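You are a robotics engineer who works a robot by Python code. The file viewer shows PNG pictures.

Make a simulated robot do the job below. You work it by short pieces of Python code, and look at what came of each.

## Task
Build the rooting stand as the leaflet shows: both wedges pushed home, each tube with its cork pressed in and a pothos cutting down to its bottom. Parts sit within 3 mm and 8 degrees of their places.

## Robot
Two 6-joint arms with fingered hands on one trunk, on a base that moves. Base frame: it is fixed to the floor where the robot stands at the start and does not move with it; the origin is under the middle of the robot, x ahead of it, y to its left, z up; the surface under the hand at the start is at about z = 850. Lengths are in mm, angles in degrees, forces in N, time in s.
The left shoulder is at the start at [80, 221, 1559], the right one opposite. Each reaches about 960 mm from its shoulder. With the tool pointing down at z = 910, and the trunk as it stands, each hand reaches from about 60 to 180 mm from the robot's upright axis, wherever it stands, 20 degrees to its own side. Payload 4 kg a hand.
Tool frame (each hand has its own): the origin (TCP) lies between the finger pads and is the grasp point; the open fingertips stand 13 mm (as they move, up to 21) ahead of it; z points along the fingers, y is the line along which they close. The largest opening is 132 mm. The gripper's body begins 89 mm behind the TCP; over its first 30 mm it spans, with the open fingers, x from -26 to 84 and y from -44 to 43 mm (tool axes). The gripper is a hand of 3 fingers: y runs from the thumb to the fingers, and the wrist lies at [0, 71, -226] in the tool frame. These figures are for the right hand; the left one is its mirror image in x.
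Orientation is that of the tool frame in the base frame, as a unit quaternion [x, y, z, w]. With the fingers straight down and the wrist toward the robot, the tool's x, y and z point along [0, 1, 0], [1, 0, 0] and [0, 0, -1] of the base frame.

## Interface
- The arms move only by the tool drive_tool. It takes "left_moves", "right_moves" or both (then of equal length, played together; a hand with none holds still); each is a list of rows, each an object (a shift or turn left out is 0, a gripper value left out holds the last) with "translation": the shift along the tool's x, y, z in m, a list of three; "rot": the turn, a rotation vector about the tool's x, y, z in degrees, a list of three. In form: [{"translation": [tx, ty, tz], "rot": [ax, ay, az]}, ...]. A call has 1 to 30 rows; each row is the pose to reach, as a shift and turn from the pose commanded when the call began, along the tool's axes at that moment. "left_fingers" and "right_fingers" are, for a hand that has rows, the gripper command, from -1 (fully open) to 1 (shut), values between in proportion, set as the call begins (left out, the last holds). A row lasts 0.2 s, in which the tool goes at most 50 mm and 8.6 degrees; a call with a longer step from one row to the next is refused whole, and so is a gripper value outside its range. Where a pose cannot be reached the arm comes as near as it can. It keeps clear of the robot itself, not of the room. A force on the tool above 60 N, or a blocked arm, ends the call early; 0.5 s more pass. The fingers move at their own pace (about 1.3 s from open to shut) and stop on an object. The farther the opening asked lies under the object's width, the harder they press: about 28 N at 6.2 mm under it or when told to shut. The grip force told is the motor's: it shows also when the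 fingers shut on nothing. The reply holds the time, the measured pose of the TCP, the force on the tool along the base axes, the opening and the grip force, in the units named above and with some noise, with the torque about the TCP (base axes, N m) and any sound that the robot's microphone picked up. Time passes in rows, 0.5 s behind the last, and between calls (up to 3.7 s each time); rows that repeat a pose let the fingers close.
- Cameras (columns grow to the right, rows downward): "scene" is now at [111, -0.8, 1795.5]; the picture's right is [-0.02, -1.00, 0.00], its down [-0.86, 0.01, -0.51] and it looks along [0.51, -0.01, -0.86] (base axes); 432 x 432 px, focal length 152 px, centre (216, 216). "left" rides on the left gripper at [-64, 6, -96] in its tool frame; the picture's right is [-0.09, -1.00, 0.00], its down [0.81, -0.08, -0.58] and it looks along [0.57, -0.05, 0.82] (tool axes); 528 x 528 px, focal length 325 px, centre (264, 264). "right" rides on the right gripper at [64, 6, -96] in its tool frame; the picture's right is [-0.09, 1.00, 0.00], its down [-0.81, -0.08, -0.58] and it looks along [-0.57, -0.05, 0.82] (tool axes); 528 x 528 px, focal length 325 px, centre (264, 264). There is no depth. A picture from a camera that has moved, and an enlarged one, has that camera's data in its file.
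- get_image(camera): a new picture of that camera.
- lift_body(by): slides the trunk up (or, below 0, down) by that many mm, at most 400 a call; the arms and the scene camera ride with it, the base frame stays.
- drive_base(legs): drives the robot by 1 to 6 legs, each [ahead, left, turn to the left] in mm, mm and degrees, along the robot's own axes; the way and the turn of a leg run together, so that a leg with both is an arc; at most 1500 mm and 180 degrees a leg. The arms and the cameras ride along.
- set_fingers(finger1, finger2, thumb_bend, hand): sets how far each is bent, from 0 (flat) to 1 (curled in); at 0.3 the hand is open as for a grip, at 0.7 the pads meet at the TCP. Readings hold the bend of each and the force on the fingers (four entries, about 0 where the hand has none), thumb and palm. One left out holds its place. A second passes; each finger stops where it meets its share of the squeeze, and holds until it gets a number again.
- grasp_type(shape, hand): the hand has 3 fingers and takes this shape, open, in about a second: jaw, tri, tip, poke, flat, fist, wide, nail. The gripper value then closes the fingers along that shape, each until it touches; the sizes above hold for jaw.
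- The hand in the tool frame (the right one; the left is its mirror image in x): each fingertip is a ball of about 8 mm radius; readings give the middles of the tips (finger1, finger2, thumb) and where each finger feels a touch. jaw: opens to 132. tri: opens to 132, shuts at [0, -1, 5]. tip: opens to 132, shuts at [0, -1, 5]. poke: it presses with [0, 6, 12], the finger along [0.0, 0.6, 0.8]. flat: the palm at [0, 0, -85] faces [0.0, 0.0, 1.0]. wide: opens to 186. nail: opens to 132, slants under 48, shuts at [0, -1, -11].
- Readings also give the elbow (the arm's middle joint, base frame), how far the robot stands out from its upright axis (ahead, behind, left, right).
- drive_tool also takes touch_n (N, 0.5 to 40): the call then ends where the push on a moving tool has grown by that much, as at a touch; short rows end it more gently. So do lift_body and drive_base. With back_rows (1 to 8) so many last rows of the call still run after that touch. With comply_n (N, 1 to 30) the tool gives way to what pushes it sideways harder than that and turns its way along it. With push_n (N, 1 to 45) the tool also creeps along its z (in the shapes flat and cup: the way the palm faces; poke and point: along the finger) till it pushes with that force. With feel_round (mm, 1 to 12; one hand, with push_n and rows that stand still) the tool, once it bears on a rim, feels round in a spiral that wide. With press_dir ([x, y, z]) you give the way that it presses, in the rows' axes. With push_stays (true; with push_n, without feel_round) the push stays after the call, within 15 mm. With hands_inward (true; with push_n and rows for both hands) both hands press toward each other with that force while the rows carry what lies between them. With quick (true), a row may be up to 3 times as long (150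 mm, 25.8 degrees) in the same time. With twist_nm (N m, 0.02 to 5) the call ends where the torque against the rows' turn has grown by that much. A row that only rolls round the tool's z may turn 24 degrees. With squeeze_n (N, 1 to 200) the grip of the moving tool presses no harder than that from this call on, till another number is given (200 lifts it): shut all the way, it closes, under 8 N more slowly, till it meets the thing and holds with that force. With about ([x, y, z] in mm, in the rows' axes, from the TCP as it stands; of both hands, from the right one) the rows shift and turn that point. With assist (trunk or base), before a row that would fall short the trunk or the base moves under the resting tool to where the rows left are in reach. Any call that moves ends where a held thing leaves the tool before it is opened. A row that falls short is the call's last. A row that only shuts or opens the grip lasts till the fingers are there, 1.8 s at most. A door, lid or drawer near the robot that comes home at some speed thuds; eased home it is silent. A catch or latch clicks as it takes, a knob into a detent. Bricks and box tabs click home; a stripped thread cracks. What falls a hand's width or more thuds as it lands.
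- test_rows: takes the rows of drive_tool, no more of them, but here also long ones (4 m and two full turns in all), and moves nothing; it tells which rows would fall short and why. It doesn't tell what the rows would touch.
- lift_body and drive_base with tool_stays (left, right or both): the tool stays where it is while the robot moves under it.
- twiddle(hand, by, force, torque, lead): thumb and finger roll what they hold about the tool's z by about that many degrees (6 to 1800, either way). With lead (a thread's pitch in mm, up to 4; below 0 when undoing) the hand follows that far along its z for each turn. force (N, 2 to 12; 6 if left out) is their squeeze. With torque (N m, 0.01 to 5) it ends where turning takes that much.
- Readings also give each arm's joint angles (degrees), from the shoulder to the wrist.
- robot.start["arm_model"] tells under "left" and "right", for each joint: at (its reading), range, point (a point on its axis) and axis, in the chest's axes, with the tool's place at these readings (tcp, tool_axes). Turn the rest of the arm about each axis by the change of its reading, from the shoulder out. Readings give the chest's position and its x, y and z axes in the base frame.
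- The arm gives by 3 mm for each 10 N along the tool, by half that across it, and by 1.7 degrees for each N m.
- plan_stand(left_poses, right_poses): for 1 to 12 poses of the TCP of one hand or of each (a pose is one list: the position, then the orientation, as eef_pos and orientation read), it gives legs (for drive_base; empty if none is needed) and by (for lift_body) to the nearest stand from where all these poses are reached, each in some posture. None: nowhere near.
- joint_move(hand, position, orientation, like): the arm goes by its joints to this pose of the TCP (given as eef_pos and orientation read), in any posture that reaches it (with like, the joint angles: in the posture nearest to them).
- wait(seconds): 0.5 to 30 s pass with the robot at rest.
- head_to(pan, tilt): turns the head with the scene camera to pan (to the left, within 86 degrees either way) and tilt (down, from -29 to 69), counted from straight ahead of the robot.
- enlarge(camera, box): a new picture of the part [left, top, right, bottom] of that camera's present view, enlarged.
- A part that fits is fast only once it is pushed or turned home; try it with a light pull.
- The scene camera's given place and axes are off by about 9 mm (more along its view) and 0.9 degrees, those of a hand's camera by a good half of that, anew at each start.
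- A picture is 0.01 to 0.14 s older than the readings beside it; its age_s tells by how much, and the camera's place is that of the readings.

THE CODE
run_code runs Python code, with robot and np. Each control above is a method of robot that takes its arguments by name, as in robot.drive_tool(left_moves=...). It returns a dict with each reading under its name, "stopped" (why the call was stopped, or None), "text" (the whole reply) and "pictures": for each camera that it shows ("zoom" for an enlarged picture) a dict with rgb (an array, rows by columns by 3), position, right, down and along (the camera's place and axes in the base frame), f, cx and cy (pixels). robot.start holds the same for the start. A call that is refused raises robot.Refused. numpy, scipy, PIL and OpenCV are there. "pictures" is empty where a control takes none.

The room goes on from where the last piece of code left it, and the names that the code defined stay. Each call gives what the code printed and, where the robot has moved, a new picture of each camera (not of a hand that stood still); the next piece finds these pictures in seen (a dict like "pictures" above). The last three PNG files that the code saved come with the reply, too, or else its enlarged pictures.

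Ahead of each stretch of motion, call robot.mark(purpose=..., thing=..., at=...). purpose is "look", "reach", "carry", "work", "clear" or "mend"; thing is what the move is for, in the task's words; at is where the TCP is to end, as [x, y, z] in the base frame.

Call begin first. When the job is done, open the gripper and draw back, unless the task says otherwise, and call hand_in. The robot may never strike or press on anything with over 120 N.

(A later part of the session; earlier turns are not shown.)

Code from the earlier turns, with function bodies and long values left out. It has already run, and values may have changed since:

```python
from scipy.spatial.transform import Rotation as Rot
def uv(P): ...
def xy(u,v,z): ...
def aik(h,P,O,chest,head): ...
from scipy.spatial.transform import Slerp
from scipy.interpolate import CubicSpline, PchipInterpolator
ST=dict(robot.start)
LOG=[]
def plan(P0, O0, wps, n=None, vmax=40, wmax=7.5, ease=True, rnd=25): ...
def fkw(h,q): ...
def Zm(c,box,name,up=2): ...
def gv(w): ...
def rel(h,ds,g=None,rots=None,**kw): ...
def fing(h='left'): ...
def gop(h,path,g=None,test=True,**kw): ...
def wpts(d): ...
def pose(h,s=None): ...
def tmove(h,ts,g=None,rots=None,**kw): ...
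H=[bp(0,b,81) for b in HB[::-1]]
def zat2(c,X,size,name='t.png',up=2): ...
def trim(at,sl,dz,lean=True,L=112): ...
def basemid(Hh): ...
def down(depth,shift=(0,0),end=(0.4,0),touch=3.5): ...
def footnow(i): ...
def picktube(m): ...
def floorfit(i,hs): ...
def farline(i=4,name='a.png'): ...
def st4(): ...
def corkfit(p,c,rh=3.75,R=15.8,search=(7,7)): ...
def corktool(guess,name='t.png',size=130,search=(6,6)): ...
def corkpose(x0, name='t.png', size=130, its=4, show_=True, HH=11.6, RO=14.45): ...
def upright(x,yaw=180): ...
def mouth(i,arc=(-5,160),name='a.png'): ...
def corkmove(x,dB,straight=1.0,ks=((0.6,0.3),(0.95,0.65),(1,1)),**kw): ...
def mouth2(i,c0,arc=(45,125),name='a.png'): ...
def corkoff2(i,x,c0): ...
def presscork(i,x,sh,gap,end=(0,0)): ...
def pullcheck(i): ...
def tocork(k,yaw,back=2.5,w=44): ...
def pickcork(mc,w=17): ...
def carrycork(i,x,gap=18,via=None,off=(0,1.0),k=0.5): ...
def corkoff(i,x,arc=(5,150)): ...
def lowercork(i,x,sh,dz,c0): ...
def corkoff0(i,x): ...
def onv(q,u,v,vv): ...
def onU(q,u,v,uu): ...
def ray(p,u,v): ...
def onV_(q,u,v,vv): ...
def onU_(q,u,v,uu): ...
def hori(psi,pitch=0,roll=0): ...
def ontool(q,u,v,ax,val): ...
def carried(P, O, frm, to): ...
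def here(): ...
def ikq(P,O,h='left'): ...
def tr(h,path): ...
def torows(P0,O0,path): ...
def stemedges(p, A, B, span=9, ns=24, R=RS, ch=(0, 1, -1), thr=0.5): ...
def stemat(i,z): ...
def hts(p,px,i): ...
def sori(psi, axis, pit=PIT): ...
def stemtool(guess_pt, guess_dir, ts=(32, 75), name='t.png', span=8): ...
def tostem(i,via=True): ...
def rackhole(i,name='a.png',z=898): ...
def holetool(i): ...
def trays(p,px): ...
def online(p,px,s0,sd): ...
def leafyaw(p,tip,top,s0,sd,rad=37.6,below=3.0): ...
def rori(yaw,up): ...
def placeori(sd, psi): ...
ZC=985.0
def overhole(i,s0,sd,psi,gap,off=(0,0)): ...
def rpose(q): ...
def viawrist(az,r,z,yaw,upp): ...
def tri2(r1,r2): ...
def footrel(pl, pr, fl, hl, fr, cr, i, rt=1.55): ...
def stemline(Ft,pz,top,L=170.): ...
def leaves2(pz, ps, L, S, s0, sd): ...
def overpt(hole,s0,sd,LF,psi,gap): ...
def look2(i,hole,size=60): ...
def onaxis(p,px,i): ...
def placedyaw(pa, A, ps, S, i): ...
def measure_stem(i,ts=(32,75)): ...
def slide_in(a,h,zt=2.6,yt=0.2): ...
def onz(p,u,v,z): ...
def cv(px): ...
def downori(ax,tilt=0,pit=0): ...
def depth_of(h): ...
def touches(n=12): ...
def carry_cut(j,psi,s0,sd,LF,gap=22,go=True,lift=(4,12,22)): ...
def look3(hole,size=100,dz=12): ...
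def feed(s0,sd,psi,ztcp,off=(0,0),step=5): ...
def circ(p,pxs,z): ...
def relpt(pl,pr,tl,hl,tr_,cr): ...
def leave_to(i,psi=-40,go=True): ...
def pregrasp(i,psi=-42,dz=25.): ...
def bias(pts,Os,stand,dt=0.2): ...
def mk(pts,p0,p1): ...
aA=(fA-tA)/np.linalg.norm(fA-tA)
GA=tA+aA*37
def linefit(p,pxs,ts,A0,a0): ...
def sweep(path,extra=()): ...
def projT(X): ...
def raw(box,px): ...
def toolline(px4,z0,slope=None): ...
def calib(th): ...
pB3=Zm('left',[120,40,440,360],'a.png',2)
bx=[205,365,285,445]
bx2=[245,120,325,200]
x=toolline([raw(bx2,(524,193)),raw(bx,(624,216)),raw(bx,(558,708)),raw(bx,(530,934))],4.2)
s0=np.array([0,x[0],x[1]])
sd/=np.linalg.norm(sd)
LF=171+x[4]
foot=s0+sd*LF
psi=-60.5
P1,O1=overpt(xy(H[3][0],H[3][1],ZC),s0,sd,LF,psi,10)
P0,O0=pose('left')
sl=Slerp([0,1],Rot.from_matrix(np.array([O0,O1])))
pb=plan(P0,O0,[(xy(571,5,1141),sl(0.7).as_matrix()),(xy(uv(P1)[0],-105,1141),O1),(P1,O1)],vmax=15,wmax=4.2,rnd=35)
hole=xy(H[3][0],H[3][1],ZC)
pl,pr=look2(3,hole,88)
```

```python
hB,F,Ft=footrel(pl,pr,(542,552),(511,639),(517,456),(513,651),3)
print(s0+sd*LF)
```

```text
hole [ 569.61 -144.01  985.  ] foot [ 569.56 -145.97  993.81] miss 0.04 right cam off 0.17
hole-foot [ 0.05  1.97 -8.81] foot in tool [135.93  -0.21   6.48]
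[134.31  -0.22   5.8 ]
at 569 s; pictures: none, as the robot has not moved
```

```python
r=rel('left',[(0,1.0,-2.9),(0.05,1.9,-5.6)]); fing()
pl,pr=look2(3,hole,88)
```

```text
t=569.5 stop=None left uvz=[ 569.17 -142.1  1125.29] F=[-0.55  0.33 -0.5 ] M=[-0.02 -0.02 -0.04] gap=3.0 grip=5.0 q=[-21.0, 4.9, 0.0, 108.1, 84.3, -79.0, 24.2] z=[ 0.49 -0.87 -0.02] y=[0.87 0.49 0.  ]
[[-12.0, 8.1, 4.6], [11.8, 8.2, 5.5], [0.0, -9.7, 3.6]] [2.0, 2.2, 0.0, 0.0, 4.1, 0.0] {'left_touch': [[-11.5, 2.0, 3.5], [11.6, 2.1, 4.0], [0.0, -2.9, 4.0]]}
at 570 s; pictures: scene, left, a.png, b.png
```

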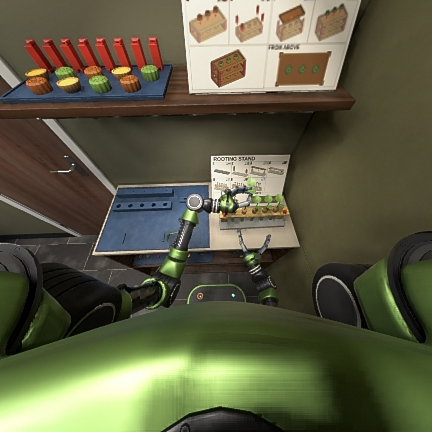

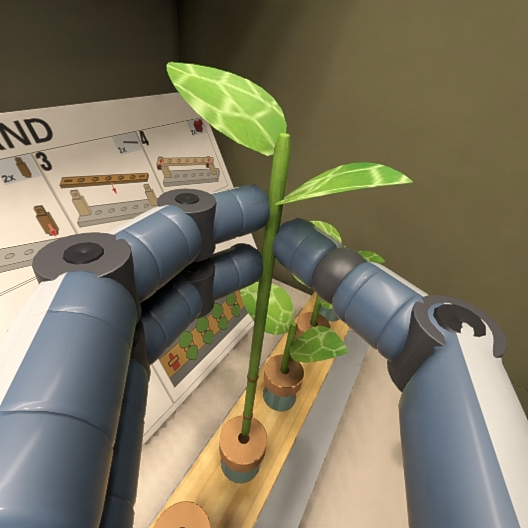

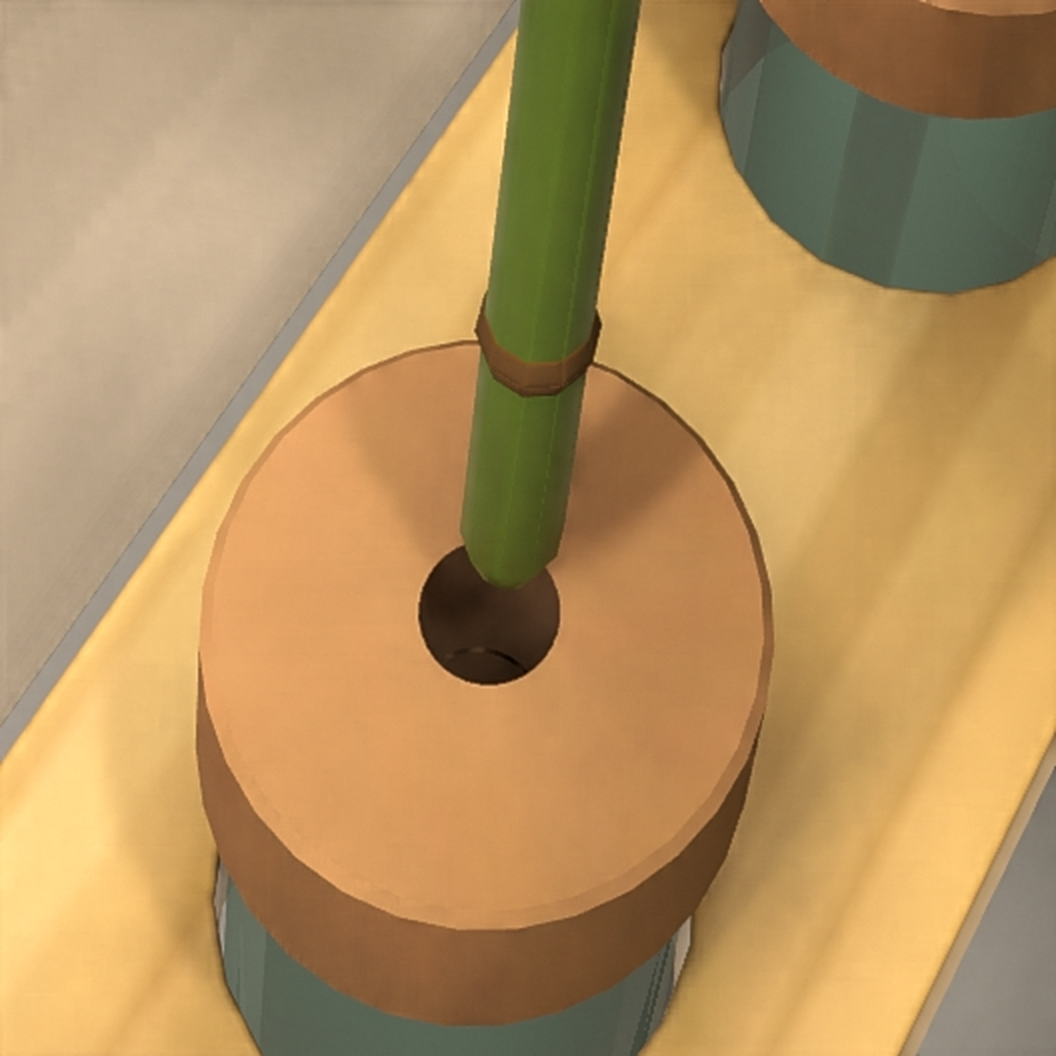

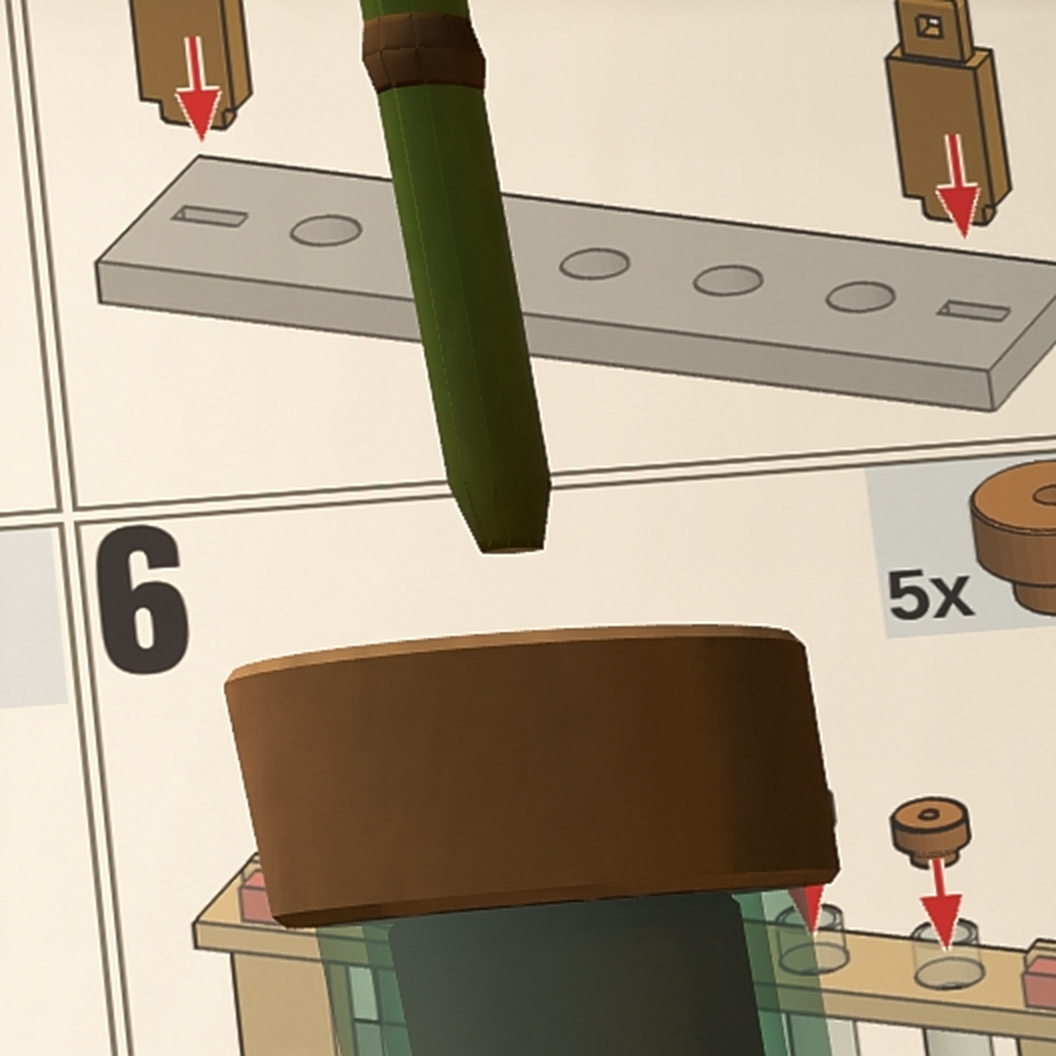

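```python
hB,F,Ft=footrel(pl,pr,(505,589),(489,613),(513,549),(513,651),3)
P0,O0=pose('left'); print(uv(O0@sd).round(4))
```

```text
hole [ 571.41 -144.46  985.  ] foot [ 571.19 -145.22  989.58] miss 0.19 right cam off 0.02
hole-foot [ 0.22  0.76 -4.58] foot in tool [135.61  -0.15   6.27]
[ 0.  0. -1.]
at 570 s; pictures: none, as the robot has not moved
```

```python
P0,O0=pose('left'); D=P0[2]-1025
ds=[(0.2,0.6,-2.0),(0.25,0.8,-5.0)]+[(0.25,0.8,-z) for z in np.linspace(5,D,20)[1:]]
robot.mark(purpose='work',thing='pothos cutting, feed it through the cork of the fourth tube',at=(P0+xy(0.25,0.8,-D)).round().tolist())
r=rel('left',ds,touch_n=2.5); fing()
pl=zat2('left',hole+[0,0,5],150,'a.png',2)
pr=Zm('right',[40,100,400,460],'b.png',2)
```

```text
t=574.2 stop=None left uvz=[ 568.58 -141.3  1025.38] F=[ 0.18  0.93 -0.3 ] M=[-0.01 -0.    0.  ] gap=3.0 grip=4.7 q=[-21.0, 2.8, 0.0, 93.6, 87.8, -77.9, 7.3] z=[ 0.49 -0.87 -0.02] y=[0.87 0.49 0.  ]
[[-12.0, 8.1, 4.6], [11.8, 8.2, 5.5], [0.0, -9.7, 3.6]] [2.1, 2.1, 0.1, 0.1, 4.2, 0.0] {'left_touch': [[-12.3, 2.1, 3.7], [11.5, 1.9, 3.9], [-0.9, -2.8, 4.0]]}
at 574 s; pictures: scene, left, a.png, b.png
```

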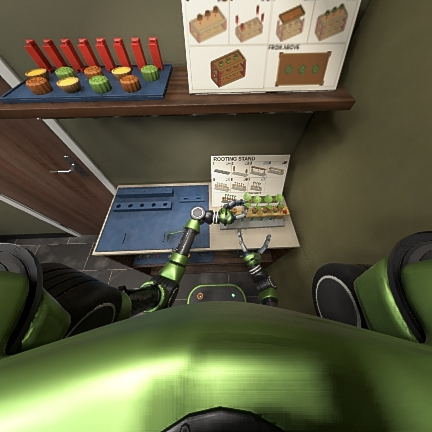

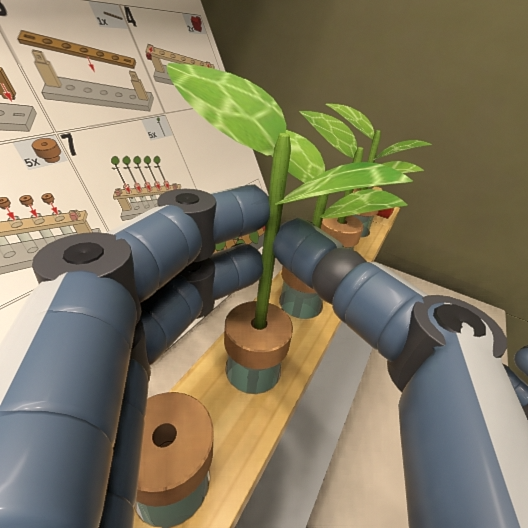

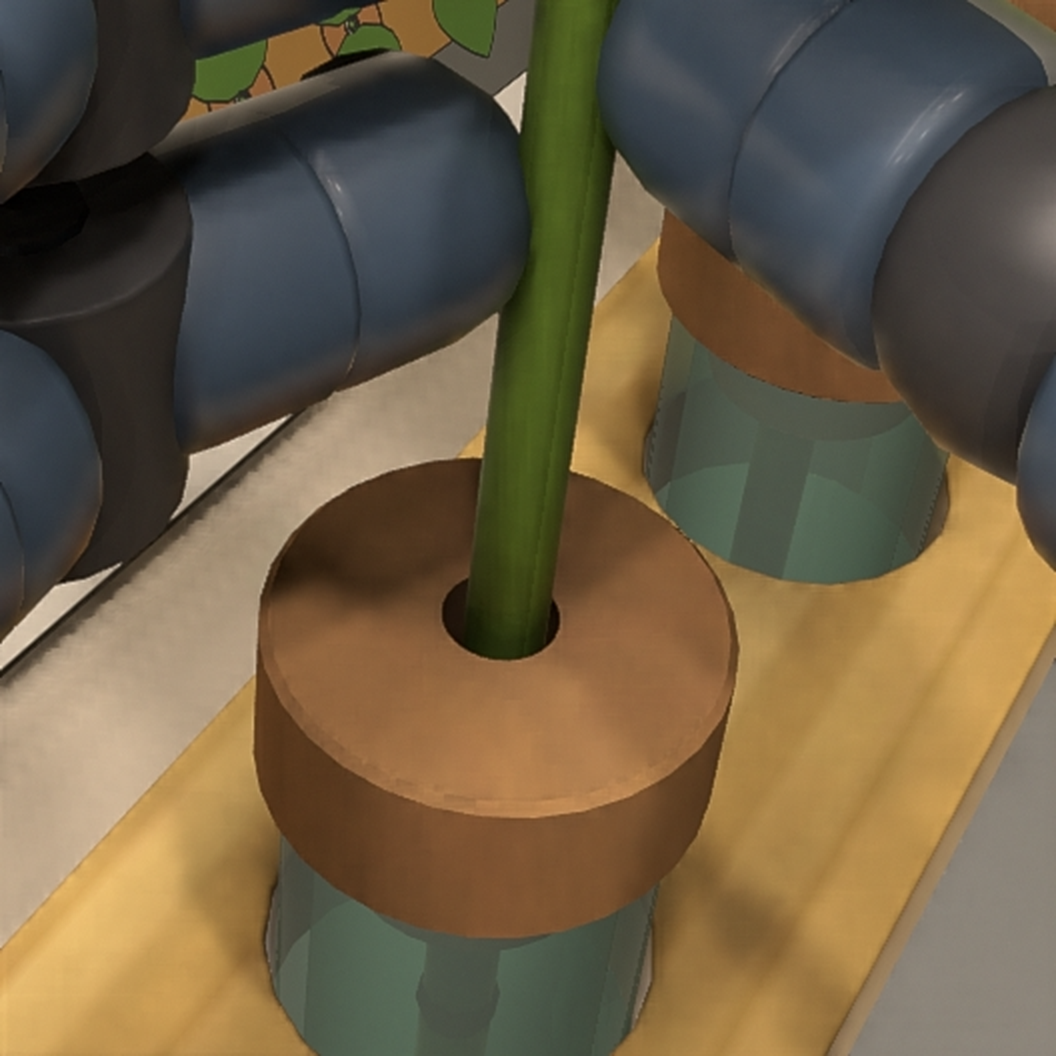

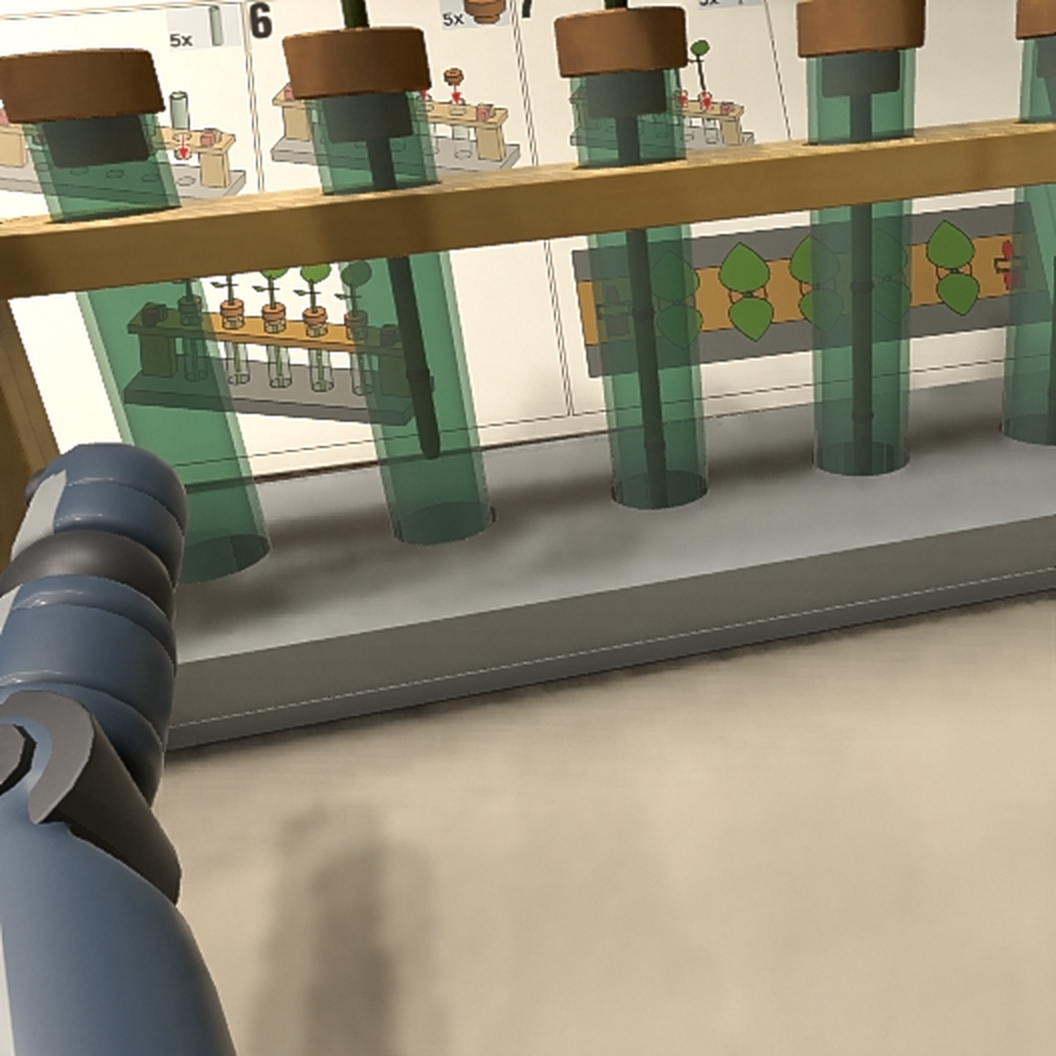

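```python
P0,O0=pose('left'); D=P0[2]-1008.0
r=rel('left',[(0.1,0,-z) for z in (5,9.5,13,15.5,D)],touch_n=2); fing()
pl=Zm('left',[100,40,460,400],'a.png',2)
pr=Zm('right',[20,0,300,280],'b.png',2)
```

```text
t=575.6 stop=None left uvz=[ 569.97 -142.55 1006.93] F=[-0.2  -0.03 -0.3 ] M=[ 0.01  0.   -0.01] gap=3.0 grip=5.5 q=[-21.0, 3.0, 0.0, 90.5, 88.4, -77.9, 4.3] z=[ 0.49 -0.87 -0.02] y=[0.87 0.49 0.  ]
[[-12.0, 8.1, 4.6], [11.8, 8.2, 5.5], [0.0, -9.7, 3.6]] [2.2, 2.2, 0.0, 0.0, 4.2, 0.1] {'left_touch': [[-11.7, 1.9, 4.2], [12.1, 2.3, 3.4], [0.1, -2.9, 4.2]]}
at 576 s; pictures: scene, left, a.png, b.png
```

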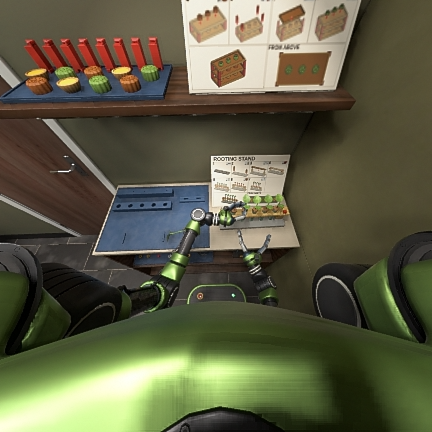

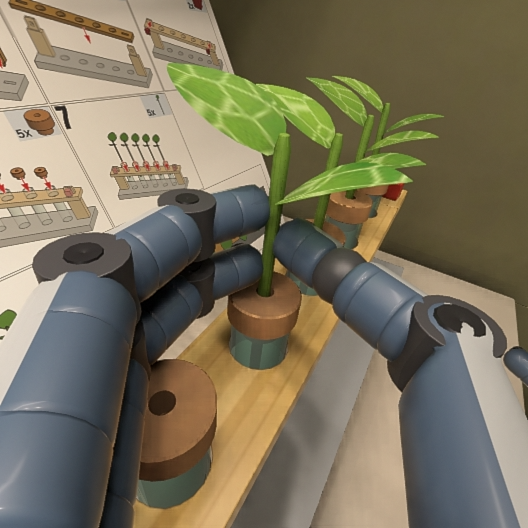

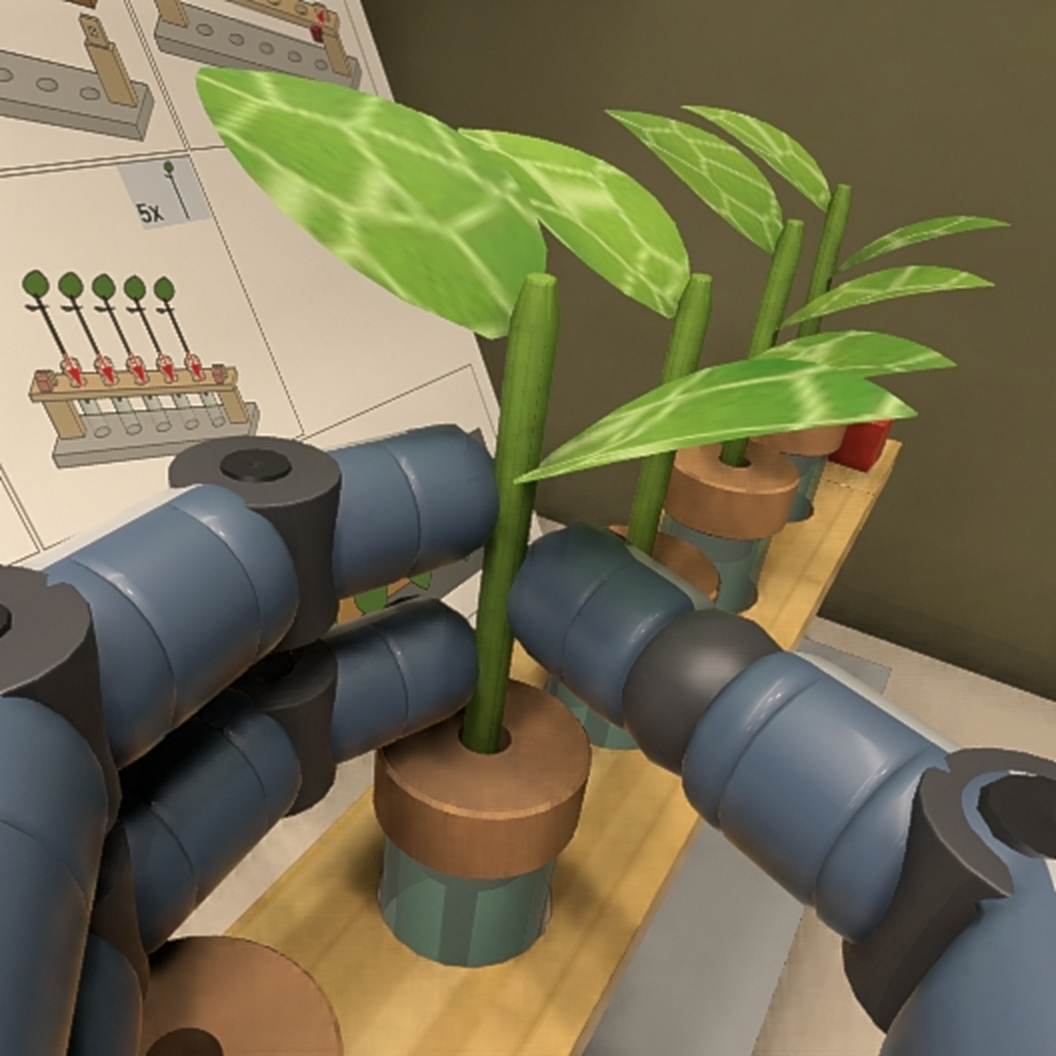

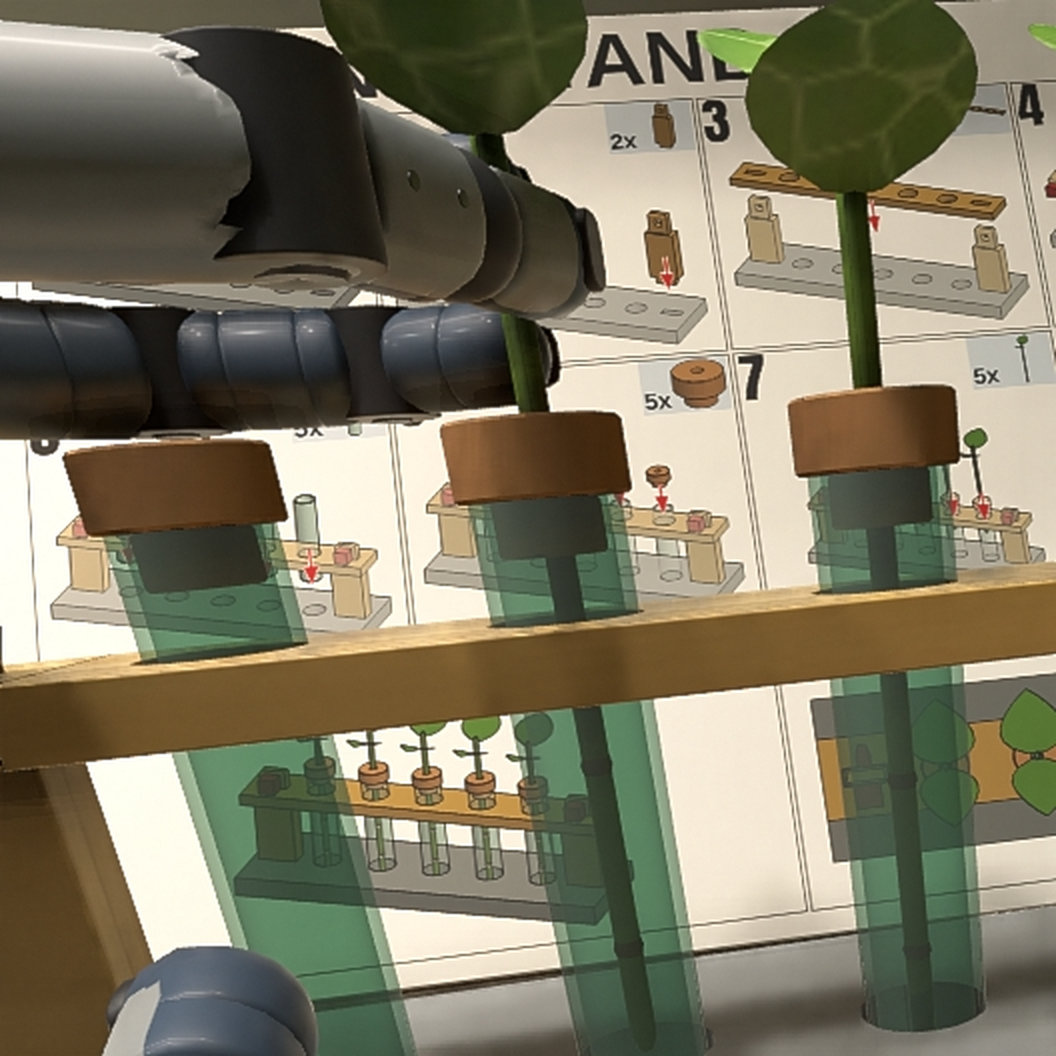

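```python
P0,O0=pose('left')
robot.mark(purpose='clear',thing='pothos cutting in the fourth tube',at=(P0-O0[:,2]*72+[0,0,24]).round().tolist())
r=tmove('left',[(0,0,0)],g=gv(26)); fing()
pl=Zm('left',[100,40,460,400],'a.png',2)
pr=Zm('right',[20,0,320,300],'b.png',2)
```

```text
t=576.9 stop=None left uvz=[ 569.9  -142.55 1007.03] F=[-0.65  0.32  0.5 ] M=[0.03 0.   0.01] gap=26.0 grip=0.0 q=[-21.0, 3.0, 0.0, 90.5, 88.4, -77.9, 4.3] z=[ 0.49 -0.87 -0.02] y=[0.87 0.49 0.  ]
[[-12.3, 19.8, 4.3], [12.6, 21.3, 5.5], [0.4, -22.4, 3.9]] [0.0, 0.1, 0.0, 0.1, 0.0, 0.0] {'left_touch': [[-11.7, 1.9, 4.2], [12.1, 2.3, 3.4], [0.1, -2.9, 4.2]]}
at 577 s; pictures: scene, left, a.png, b.png
```

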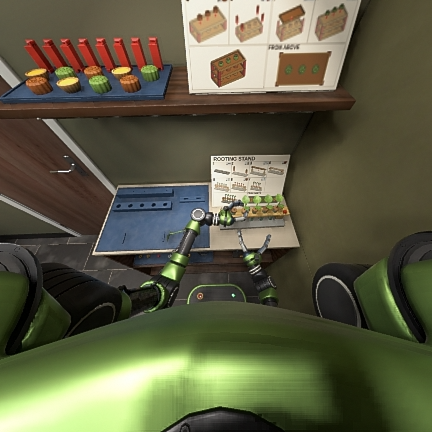

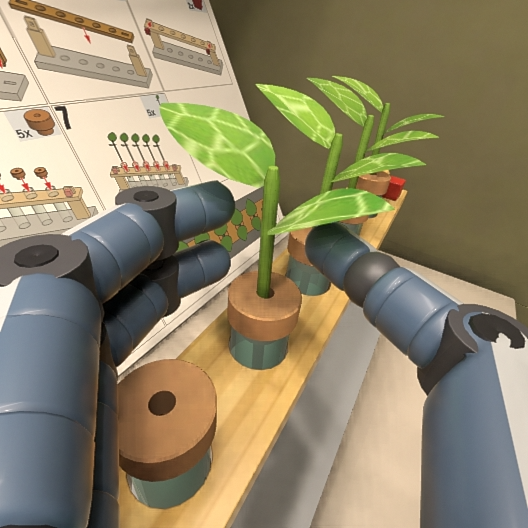

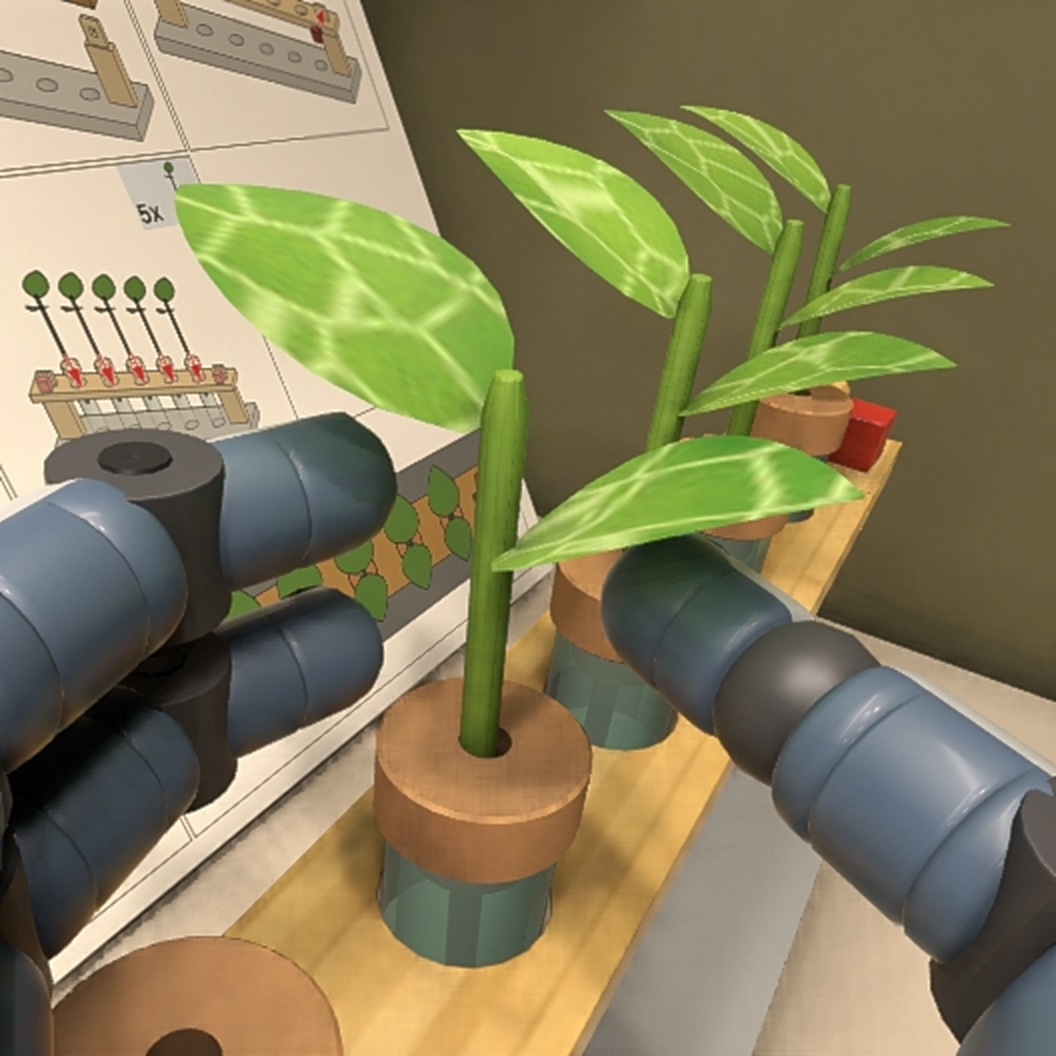

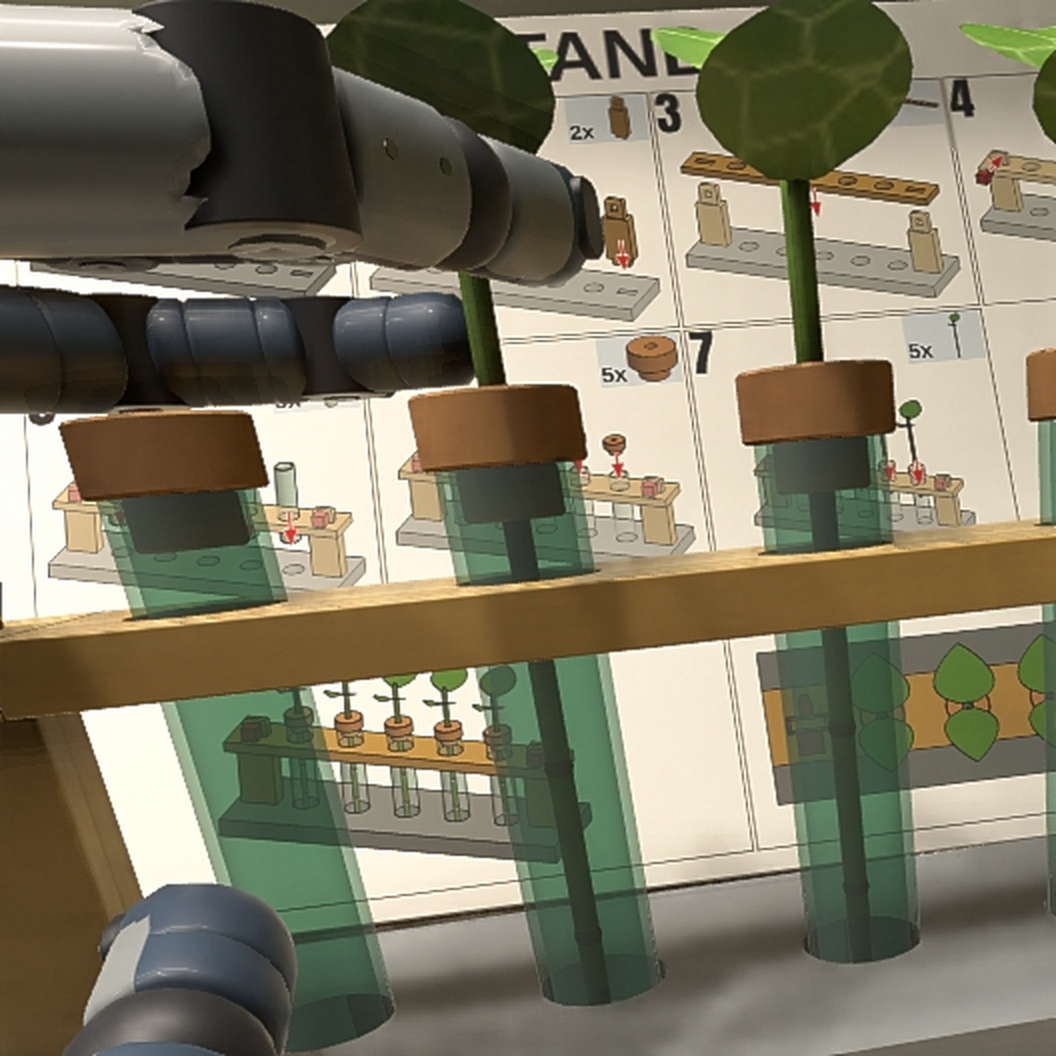

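```python
print('B nodes',onaxis(pr,(589,935),3),onaxis(pr,(558,767),3),' cutting 2 nodes',onaxis(pr,(855,888),2),onaxis(pr,(843,725),2))
print('top by left cam',onaxis(pl,(508,376),3),onaxis(pl,(702,279),2))
psA=Zm('scene',[158,212,208,262],'s.png',2)
print(GA,aA)
```

```text
B nodes [ 570.2 -144.1  881.7] [ 570.2 -144.1  917.7]  cutting 2 nodes [ 571.  -201.3  883.2] [ 570.9 -201.7  918.9]
top by left cam [ 573.8 -145.  1033.4] [ 572.1 -202.3 1033.3]
[509.23 233.35 873.84] [ 0.26 -0.96 -0.09]
at 577 s; pictures: s.png
```

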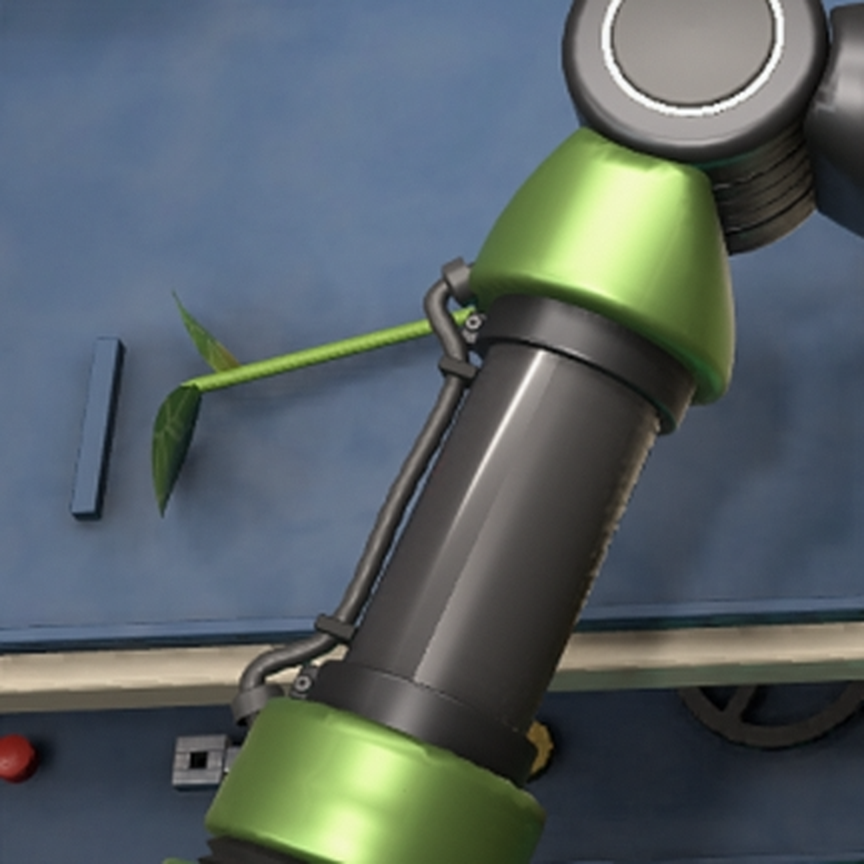

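```python
for L in LOG[-14:-6]:
    print(L['time'],L.get('stopped'),uv(L['left_eef_pos']).round(1),L['left_finger_gap'],L['left_shape'],L['left_fingertips'])
hd=ST['robot x, y, heading'][2]
for tilt in (-10,-15,-20,-25):
    OA=downori(aA,tilt); PA=xy(*GA)-OA@np.array([0,0.2,4.3])
    print(tilt,uv(PA).round(1),uv(OA[:,2]).round(2),uv(OA[:,1]).round(2),aik('left',PA,OA,ST['chest position'],hd)[0][0].round(),aik('left',PA-42*OA[:,2],OA,ST['chest position'],hd)[0][0].round())
for ps_ in (-60,-65,-70,-75,-80):
    P1,O1=overpt(xy(H[4][0],H[4][1],ZC),s0,sd,LF,ps_,10)
    print(ps_,aik('left',P1,O1,ST['chest position'],hd)[0][0].round(),aik('left',P1-[0,0,123],O1,ST['chest position'],hd)[0][0].round())
print([j['range'] for j in robot.start['arm_model']['left']['joints']] if 'joints' in robot.start['arm_model']['left'] else robot.start['arm_model']['left'].keys())
```

```text
545.1 None [ 633.7   75.5 1075.2] 26.2 nail [[-11.8, 20.5, -11.4], [11.9, 22.1, -11.0], [0.1, -23.5, -10.0]]
546.9 None [ 600.8   58.3 1074.4] 26.2 nail [[-11.8, 20.5, -11.4], [11.9, 22.1, -11.0], [0.1, -23.5, -10.0]]
547.8 None [ 601.1   61.3 1075. ] 129.4 tip [[-12.9, 70.6, 6.0], [11.3, 71.5, 5.3], [-0.1, -74.1, 4.6]]
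552.6 None [600.2  92.9 916.9] 14.7 tip [[-12.3, 16.2, 6.1], [11.8, 15.6, 6.5], [0.2, -16.8, 4.1]]
554.1 None [588.2 103.4 882.3] 10.9 tip [[-11.9, 13.6, 5.4], [12.2, 14.0, 6.5], [-0.5, -15.3, 4.2]]
555.1 None [587.7 105.3 879.5] 10.8 tip [[-11.9, 13.6, 5.4], [12.2, 14.0, 6.5], [0.1, -14.2, 3.9]]
556.1 None [586.2 106.3 879.4] 4.3 tip [[-12.2, 8.5, 5.1], [12.1, 8.6, 5.2], [0.0, -10.4, 3.2]]
557.8 None [589.9 110.7 915.5] 3.6 tip [[-12.2, 8.5, 5.1], [12.1, 8.6, 5.2], [0.0, -10.4, 3.2]]
-10 [510.2 233.2 878. ] [-0.19  0.04 -0.98] [-0.95 -0.27  0.17] [  -4.   -4.    0.  115.  -15.  -84. -162.] [  -4.   -1.    0.  119.  -15.  -91. -164.]
-15 [510.6 233.4 877.9] [-0.27  0.01 -0.96] [-0.93 -0.27  0.26] [  -3.   -1.    0.  112.  -13.  -88. -163.] [  -3.    2.    0.  115.  -13.  -95. -165.]
-20 [510.9 233.5 877.8] [-0.35 -0.01 -0.94] [-0.9  -0.27  0.34] [  -2.    2.    0.  109.  -11.  -93. -164.] [  -2.    6.    0.  111.  -11.  -99. -165.]
-25 [511.2 233.6 877.6] [-0.43 -0.04 -0.9 ] [-0.87 -0.27  0.42] [  -1.    4.    0.  105.   -9.  -96. -165.] [  -1.    9.    0.  106.   -9. -102. -166.]
-60 [-13.   3.   0. 111.  87. -86.  24.] [-13.   0.   0.  93.  89. -85.   4.]
-65 [-12.   6.   0. 108.  90. -92.  24.] [-12.   3.   0.  90.  89. -91.   3.]
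-70 [-11.   8.   0. 104.  92. -97.  23.] [-11.   6.   0.  86.  89. -97.   3.]
-75 [ -10.   11.    0.  100.   94. -102.   22.] [ -10.   10.    0.   82.   89. -103.    2.]
-80 [ -10.   14.    0.   96.   96. -107.   22.] [ -10.   13.    0.   77.   89. -108.    1.]
dict_keys(['at', 'range', 'point', 'axis', 'slides', 'tcp', 'tool_axes'])
at 577 s; pictures: none, as the robot has not moved
```

```python
print(robot.start['arm_model']['left']['range'])
def jp2(h,P0,O0,Q,P1,O1,n=None,vmax=42,wmax=7.6,ease=(True,True)):
    Q=np.array(Q,float); d=np.r_[0,np.cumsum(np.linalg.norm(np.diff(Q,axis=0),axis=1))]; d/=d[-1]
    f=PchipInterpolator(d,Q); ts=np.linspace(0,1,400); F=[fkw(h,f(t)) for t in ts]
    e0=P0-F[0][0]; e1=P1-F[-1][0]; r0=Rot.from_matrix(O0@F[0][1].T).as_rotvec(); r1=Rot.from_matrix(O1@F[-1][1].T).as_rotvec()
    F=[(p+e0*(1-t)+e1*t,Rot.from_rotvec(r0*(1-t)+r1*t).as_matrix()@o) for (p,o),t in zip(F,ts)]
    s=np.r_[0,np.cumsum([max(np.linalg.norm(F[i+1][0]-F[i][0])/vmax,np.degrees(Rot.from_matrix(F[i][1].T@F[i+1][1]).magnitude())/wmax) for i in range(399)])]
    if n is None: n=int(np.ceil(s[-1]+0.8*sum(ease)))
    w=np.ones(n)
    if ease[0]: w[0]=0.35; w[1]=0.85
    if ease[1]: w[-1]=0.35; w[-2]=0.85
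    idx=np.round(np.interp(np.cumsum(w)/w.sum()*s[-1],s,np.arange(400))).astype(int)
    return [F[i] for i in idx]
P0,O0=pose('left'); hz=O0[:,2]*[1,1,0]; hz/=np.linalg.norm(hz)
wd=[(P0-hz*d+[0,0,z],O0) for d,z in zip((3,14,33,56,78),(1.5,3.5,6,11,27))]
OA=downori(aA,-20); PA=xy(*GA)-OA@np.array([0,0.2,4.3]); PS=PA-42*OA[:,2]
cp=ST['chest position']
qw=aik('left',*wd[-1],cp,hd)[0][0]; qS=aik('left',PS,OA,cp,hd)[0][0]; print(qw.round(),qS.round())
# position along a straight raised line, orientation by the wrist joints
pj=jp2('left',*wd[-1],[qw,qS],PS,OA,ease=(False,True),wmax=8.2)
print(len(pj))
for P,O in pj[::2]+[pj[-1]]: print(uv(P).round(),uv(O[:,2]).round(2),aik('left',P,O,cp,hd)[0][0].round())
sweep(pj)
```

```text
[[-107.0, 107.0], [-66.0, 124.0], [0.0, 0.0], [2.0, 147.0], [-164.0, 164.0], [-115.0, 115.0], [-172.0, 172.0]]
[-12.  -5.   0. 104.  89. -87.   9.] [  -2.    6.    0.  111.  -11.  -99. -165.]
26
[ 536.  -73. 1036.] [ 0.5  -0.87  0.01] [-12.  -5.   0. 104.  85. -87.   3.]
[ 541.  -69. 1038.] [ 0.47 -0.88  0.07] [-11.  -4.   0. 104.  78. -88. -10.]
[ 543.  -65. 1038.] [ 0.42 -0.9   0.11] [-11.  -3.   0. 105.  70. -89. -23.]
[ 541.  -61. 1034.] [ 0.34 -0.94  0.11] [-10.  -3.   0. 106.  63. -90. -35.]
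[ 537.  -55. 1024.] [ 0.23 -0.97  0.07] [ -9.  -2.   0. 106.  55. -91. -49.]
[ 532.  -46. 1010.] [ 0.13 -0.99 -0.02] [ -8.  -1.   0. 107.  48. -91. -62.]
[528. -30. 991.] [ 0.02 -0.99 -0.15] [ -7.  -0.   0. 107.  40. -92. -76.]
[525.  -8. 969.] [-0.08 -0.95 -0.3 ] [ -6.   1.   0. 108.  32. -93. -90.]
[523.  24. 947.] [-0.17 -0.86 -0.48] [  -6.    2.    0.  108.   24.  -94. -104.]
[523.  64. 927.] [-0.23 -0.72 -0.65] [  -5.    3.    0.  109.   16.  -95. -118.]
[524. 113. 913.] [-0.28 -0.53 -0.8 ] [  -4.    4.    0.  110.    7.  -96. -133.]
[525. 168. 909.] [-0.32 -0.3  -0.9 ] [  -3.    4.    0.  110.   -1.  -97. -148.]
[526. 224. 915.] [-0.35 -0.06 -0.94] [  -2.    5.    0.  111.   -9.  -98. -163.]
[526. 234. 917.] [-0.35 -0.01 -0.94] [  -2.    6.    0.  111.  -11.  -99. -165.]
lowest [544. 147. 895.] leaflet gap 184.0 lowest over stand [532.  -5. 945.] highest 1194.0 rightmost [ 516.  -88. 1032.]
at 577 s; pictures: none, as the robot has not moved
```

```python
pj=jp2('left',*wd[-1],[qw,qS],PS,OA,n=25,vmax=1e3,ease=(False,True))
Pw=wd[-1][0]
ctrl=np.array([Pw,xy(505,-10,1075),xy(545,225,1040),PS])
def bez(c,t): return (1-t)**3*c[0]+3*(1-t)**2*t*c[1]+3*(1-t)*t*t*c[2]+t**3*c[3]
w=np.linspace(1.35,0.75,25); w[-1]*=0.35; w[-2]*=0.8; ts=np.cumsum(w)/w.sum()
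pj=[(bez(ctrl,t),O) for t,(P,O) in zip(ts,pj)]
full=wd+pj
for P,O in pj[::2]: print(uv(P).round(),uv(O[:,2]).round(2),aik('left',P,O,cp,hd)[0][0].round())
print('steps',np.round([np.linalg.norm(full[i+1][0]-full[i][0]) for i in range(29)]),np.round([np.degrees(Rot.from_matrix(full[i][1].T@full[i+1][1]).magnitude()) for i in range(29)],1))
sweep(pj); print(tr('left',full))
```

```text
[ 528.  -63. 1040.] [ 0.5  -0.87  0.02] [-11.  -6.   0. 106.  85. -88.   3.]
[ 524.  -34. 1048.] [ 0.47 -0.88  0.07] [ -6.  -8.   0. 110.  78. -93. -10.]
[ 522.    1. 1050.] [ 0.41 -0.91  0.11] [ -0.  -7.   0. 111.  72. -99. -25.]
[ 523.   38. 1049.] [ 0.32 -0.94  0.1 ] [   6.   -6.    0.  112.   65. -105.  -42.]
[ 524.   76. 1043.] [ 0.22 -0.97  0.06] [  12.   -3.    0.  111.   58. -109.  -59.]
[ 527.  111. 1034.] [ 0.1  -0.99 -0.04] [  16.    0.    0.  110.   51. -112.  -77.]
[ 529.  144. 1022.] [-0.01 -0.98 -0.18] [  18.    3.    0.  110.   43. -112.  -94.]
[ 530.  172. 1007.] [-0.11 -0.93 -0.35] [  19.    6.    0.  110.   36. -112. -110.]
[531. 195. 990.] [-0.19 -0.82 -0.54] [  18.    7.    0.  111.   27. -110. -125.]
[531. 213. 971.] [-0.25 -0.65 -0.71] [  15.    8.    0.  112.   18. -108. -139.]
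[530. 225. 951.] [-0.3  -0.44 -0.85] [  10.    7.    0.  113.    8. -104. -151.]
[527. 232. 930.] [-0.33 -0.18 -0.93] [   3.    6.    0.  113.   -4. -101. -161.]
[526. 234. 917.] [-0.35 -0.01 -0.94] [  -2.    6.    0.  111.  -11.  -99. -165.]
steps [11. 19. 24. 27. 13. 15. 16. 17. 18. 18. 19. 19. 19. 19. 18. 18. 17. 16. 16. 15. 14. 13. 13. 12. 12. 11. 11.  9.  4.] [0.  0.  0.  0.  8.3 8.3 8.2 8.2 8.7 8.1 8.5 8.5 7.9 8.3 8.3 8.7 8.1 8.5 7.9 8.4 8.3 8.7 8.1 8.5 7.9 8.7 8.2 6.7 3.1]
lowest [547. 241. 905.] leaflet gap 220.0 lowest over stand [ 556.    5. 1022.] highest 1213.0 rightmost [ 508.  -79. 1036.]
every row is in reach
at 577 s; pictures: scene
```

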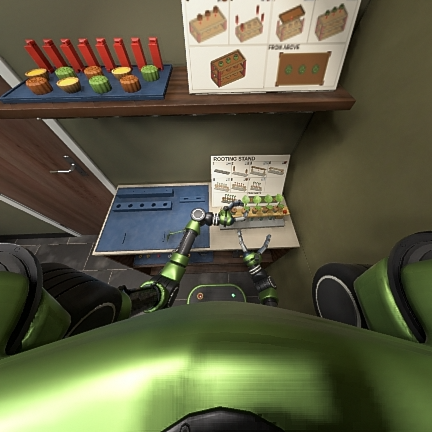

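```python
fine=jp2('left',*wd[-1],[qw,qS],PS,OA,n=130,vmax=1e3,ease=(False,False))
Os=[O0]+[o for p,o in fine]
cum=np.r_[0,np.cumsum([Rot.from_matrix(Os[i].T@Os[i+1]).magnitude() for i in range(len(Os)-1)])]
keep=np.r_[True,np.diff(cum)>1e-9]; slA=Slerp(cum[keep],Rot.from_matrix(np.array(Os)[keep]))
wo=np.ones(26); wo[0]=0.55; wo[-1]=0.35; wo[-2]=0.85; to=np.minimum(np.cumsum(wo)/wo.sum()*cum[-1],cum[-1])
ctrl=np.array([Pw,xy(505,-25,1080),xy(545,170,1035),PS])
w=np.r_[np.linspace(1.5,0.85,8),np.linspace(0.85,0.9,17)]; w[-1]*=0.35; w[-2]*=0.8; ts=np.r_[0,np.cumsum(w)/w.sum()]
pj=[(bez(ctrl,t),slA(a).as_matrix()) for t,a in zip(ts,to)]
full=wd[:4]+pj
print('j6 min',min(aik('left',P,O,cp,hd)[0][0][5] for P,O in full).round())
print('steps',np.round([np.linalg.norm(full[i+1][0]-full[i][0]) for i in range(29)]),np.max([np.degrees(Rot.from_matrix(full[i][1].T@full[i+1][1]).magnitude()) for i in range(29)]))
sweep(pj)
robot.mark(purpose='mend',thing='last fallen pothos cutting, reach for it',at=PS.round().tolist())
r=gop('left',full)
```

```text
j6 min -110.0
steps [11. 19. 24. 27. 14. 15. 15. 15. 15. 15. 14. 13. 14. 14. 14. 15. 15. 15. 15. 15. 15. 15. 15. 15. 15. 15. 15. 12.  5.] 8.119449201163595
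lowest [547. 241. 905.] leaflet gap 212.0 lowest over stand [ 559.   -7. 1013.] highest 1220.0 rightmost [ 512.  -90. 1032.]
t=583.4 stop=None left uvz=[525.39 234.69 915.19] F=[-0.02  0.91  1.1 ] M=[ 0.01 -0.02 -0.02] gap=26.2 grip=0.1 q=[-1.9, 4.7, 0.0, 112.0, -10.7, -99.0, -165.4] z=[-0.35 -0.01 -0.94] y=[-0.9  -0.27  0.34]
at 583 s; pictures: scene, left
```

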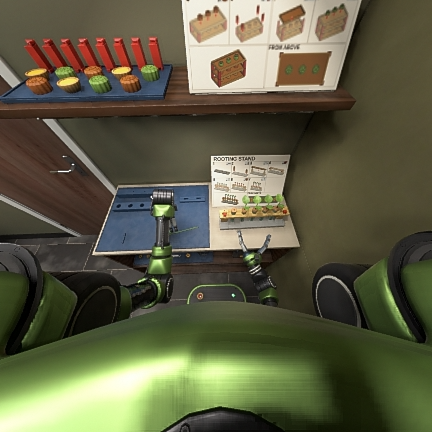

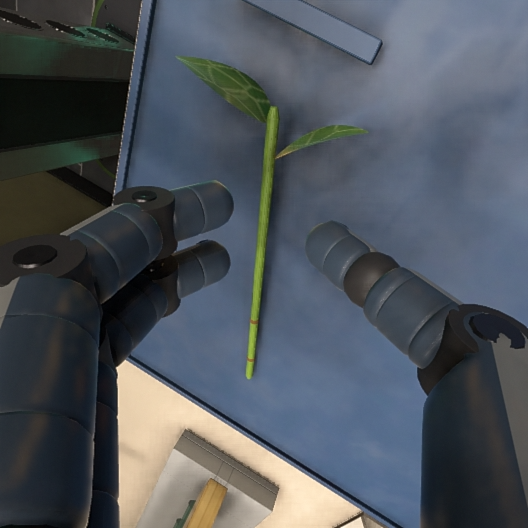

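```python
bx=[212,308,292,388]; bx2=[235,90,315,170]
pA1=Zm('left',bx,'b.png',2); pA2=Zm('left',bx2,'c.png',2)
psS=Zm('scene',[215,180,295,260],'s.png',2)
```

```text
at 583 s; pictures: b.png, c.png, s.png
```

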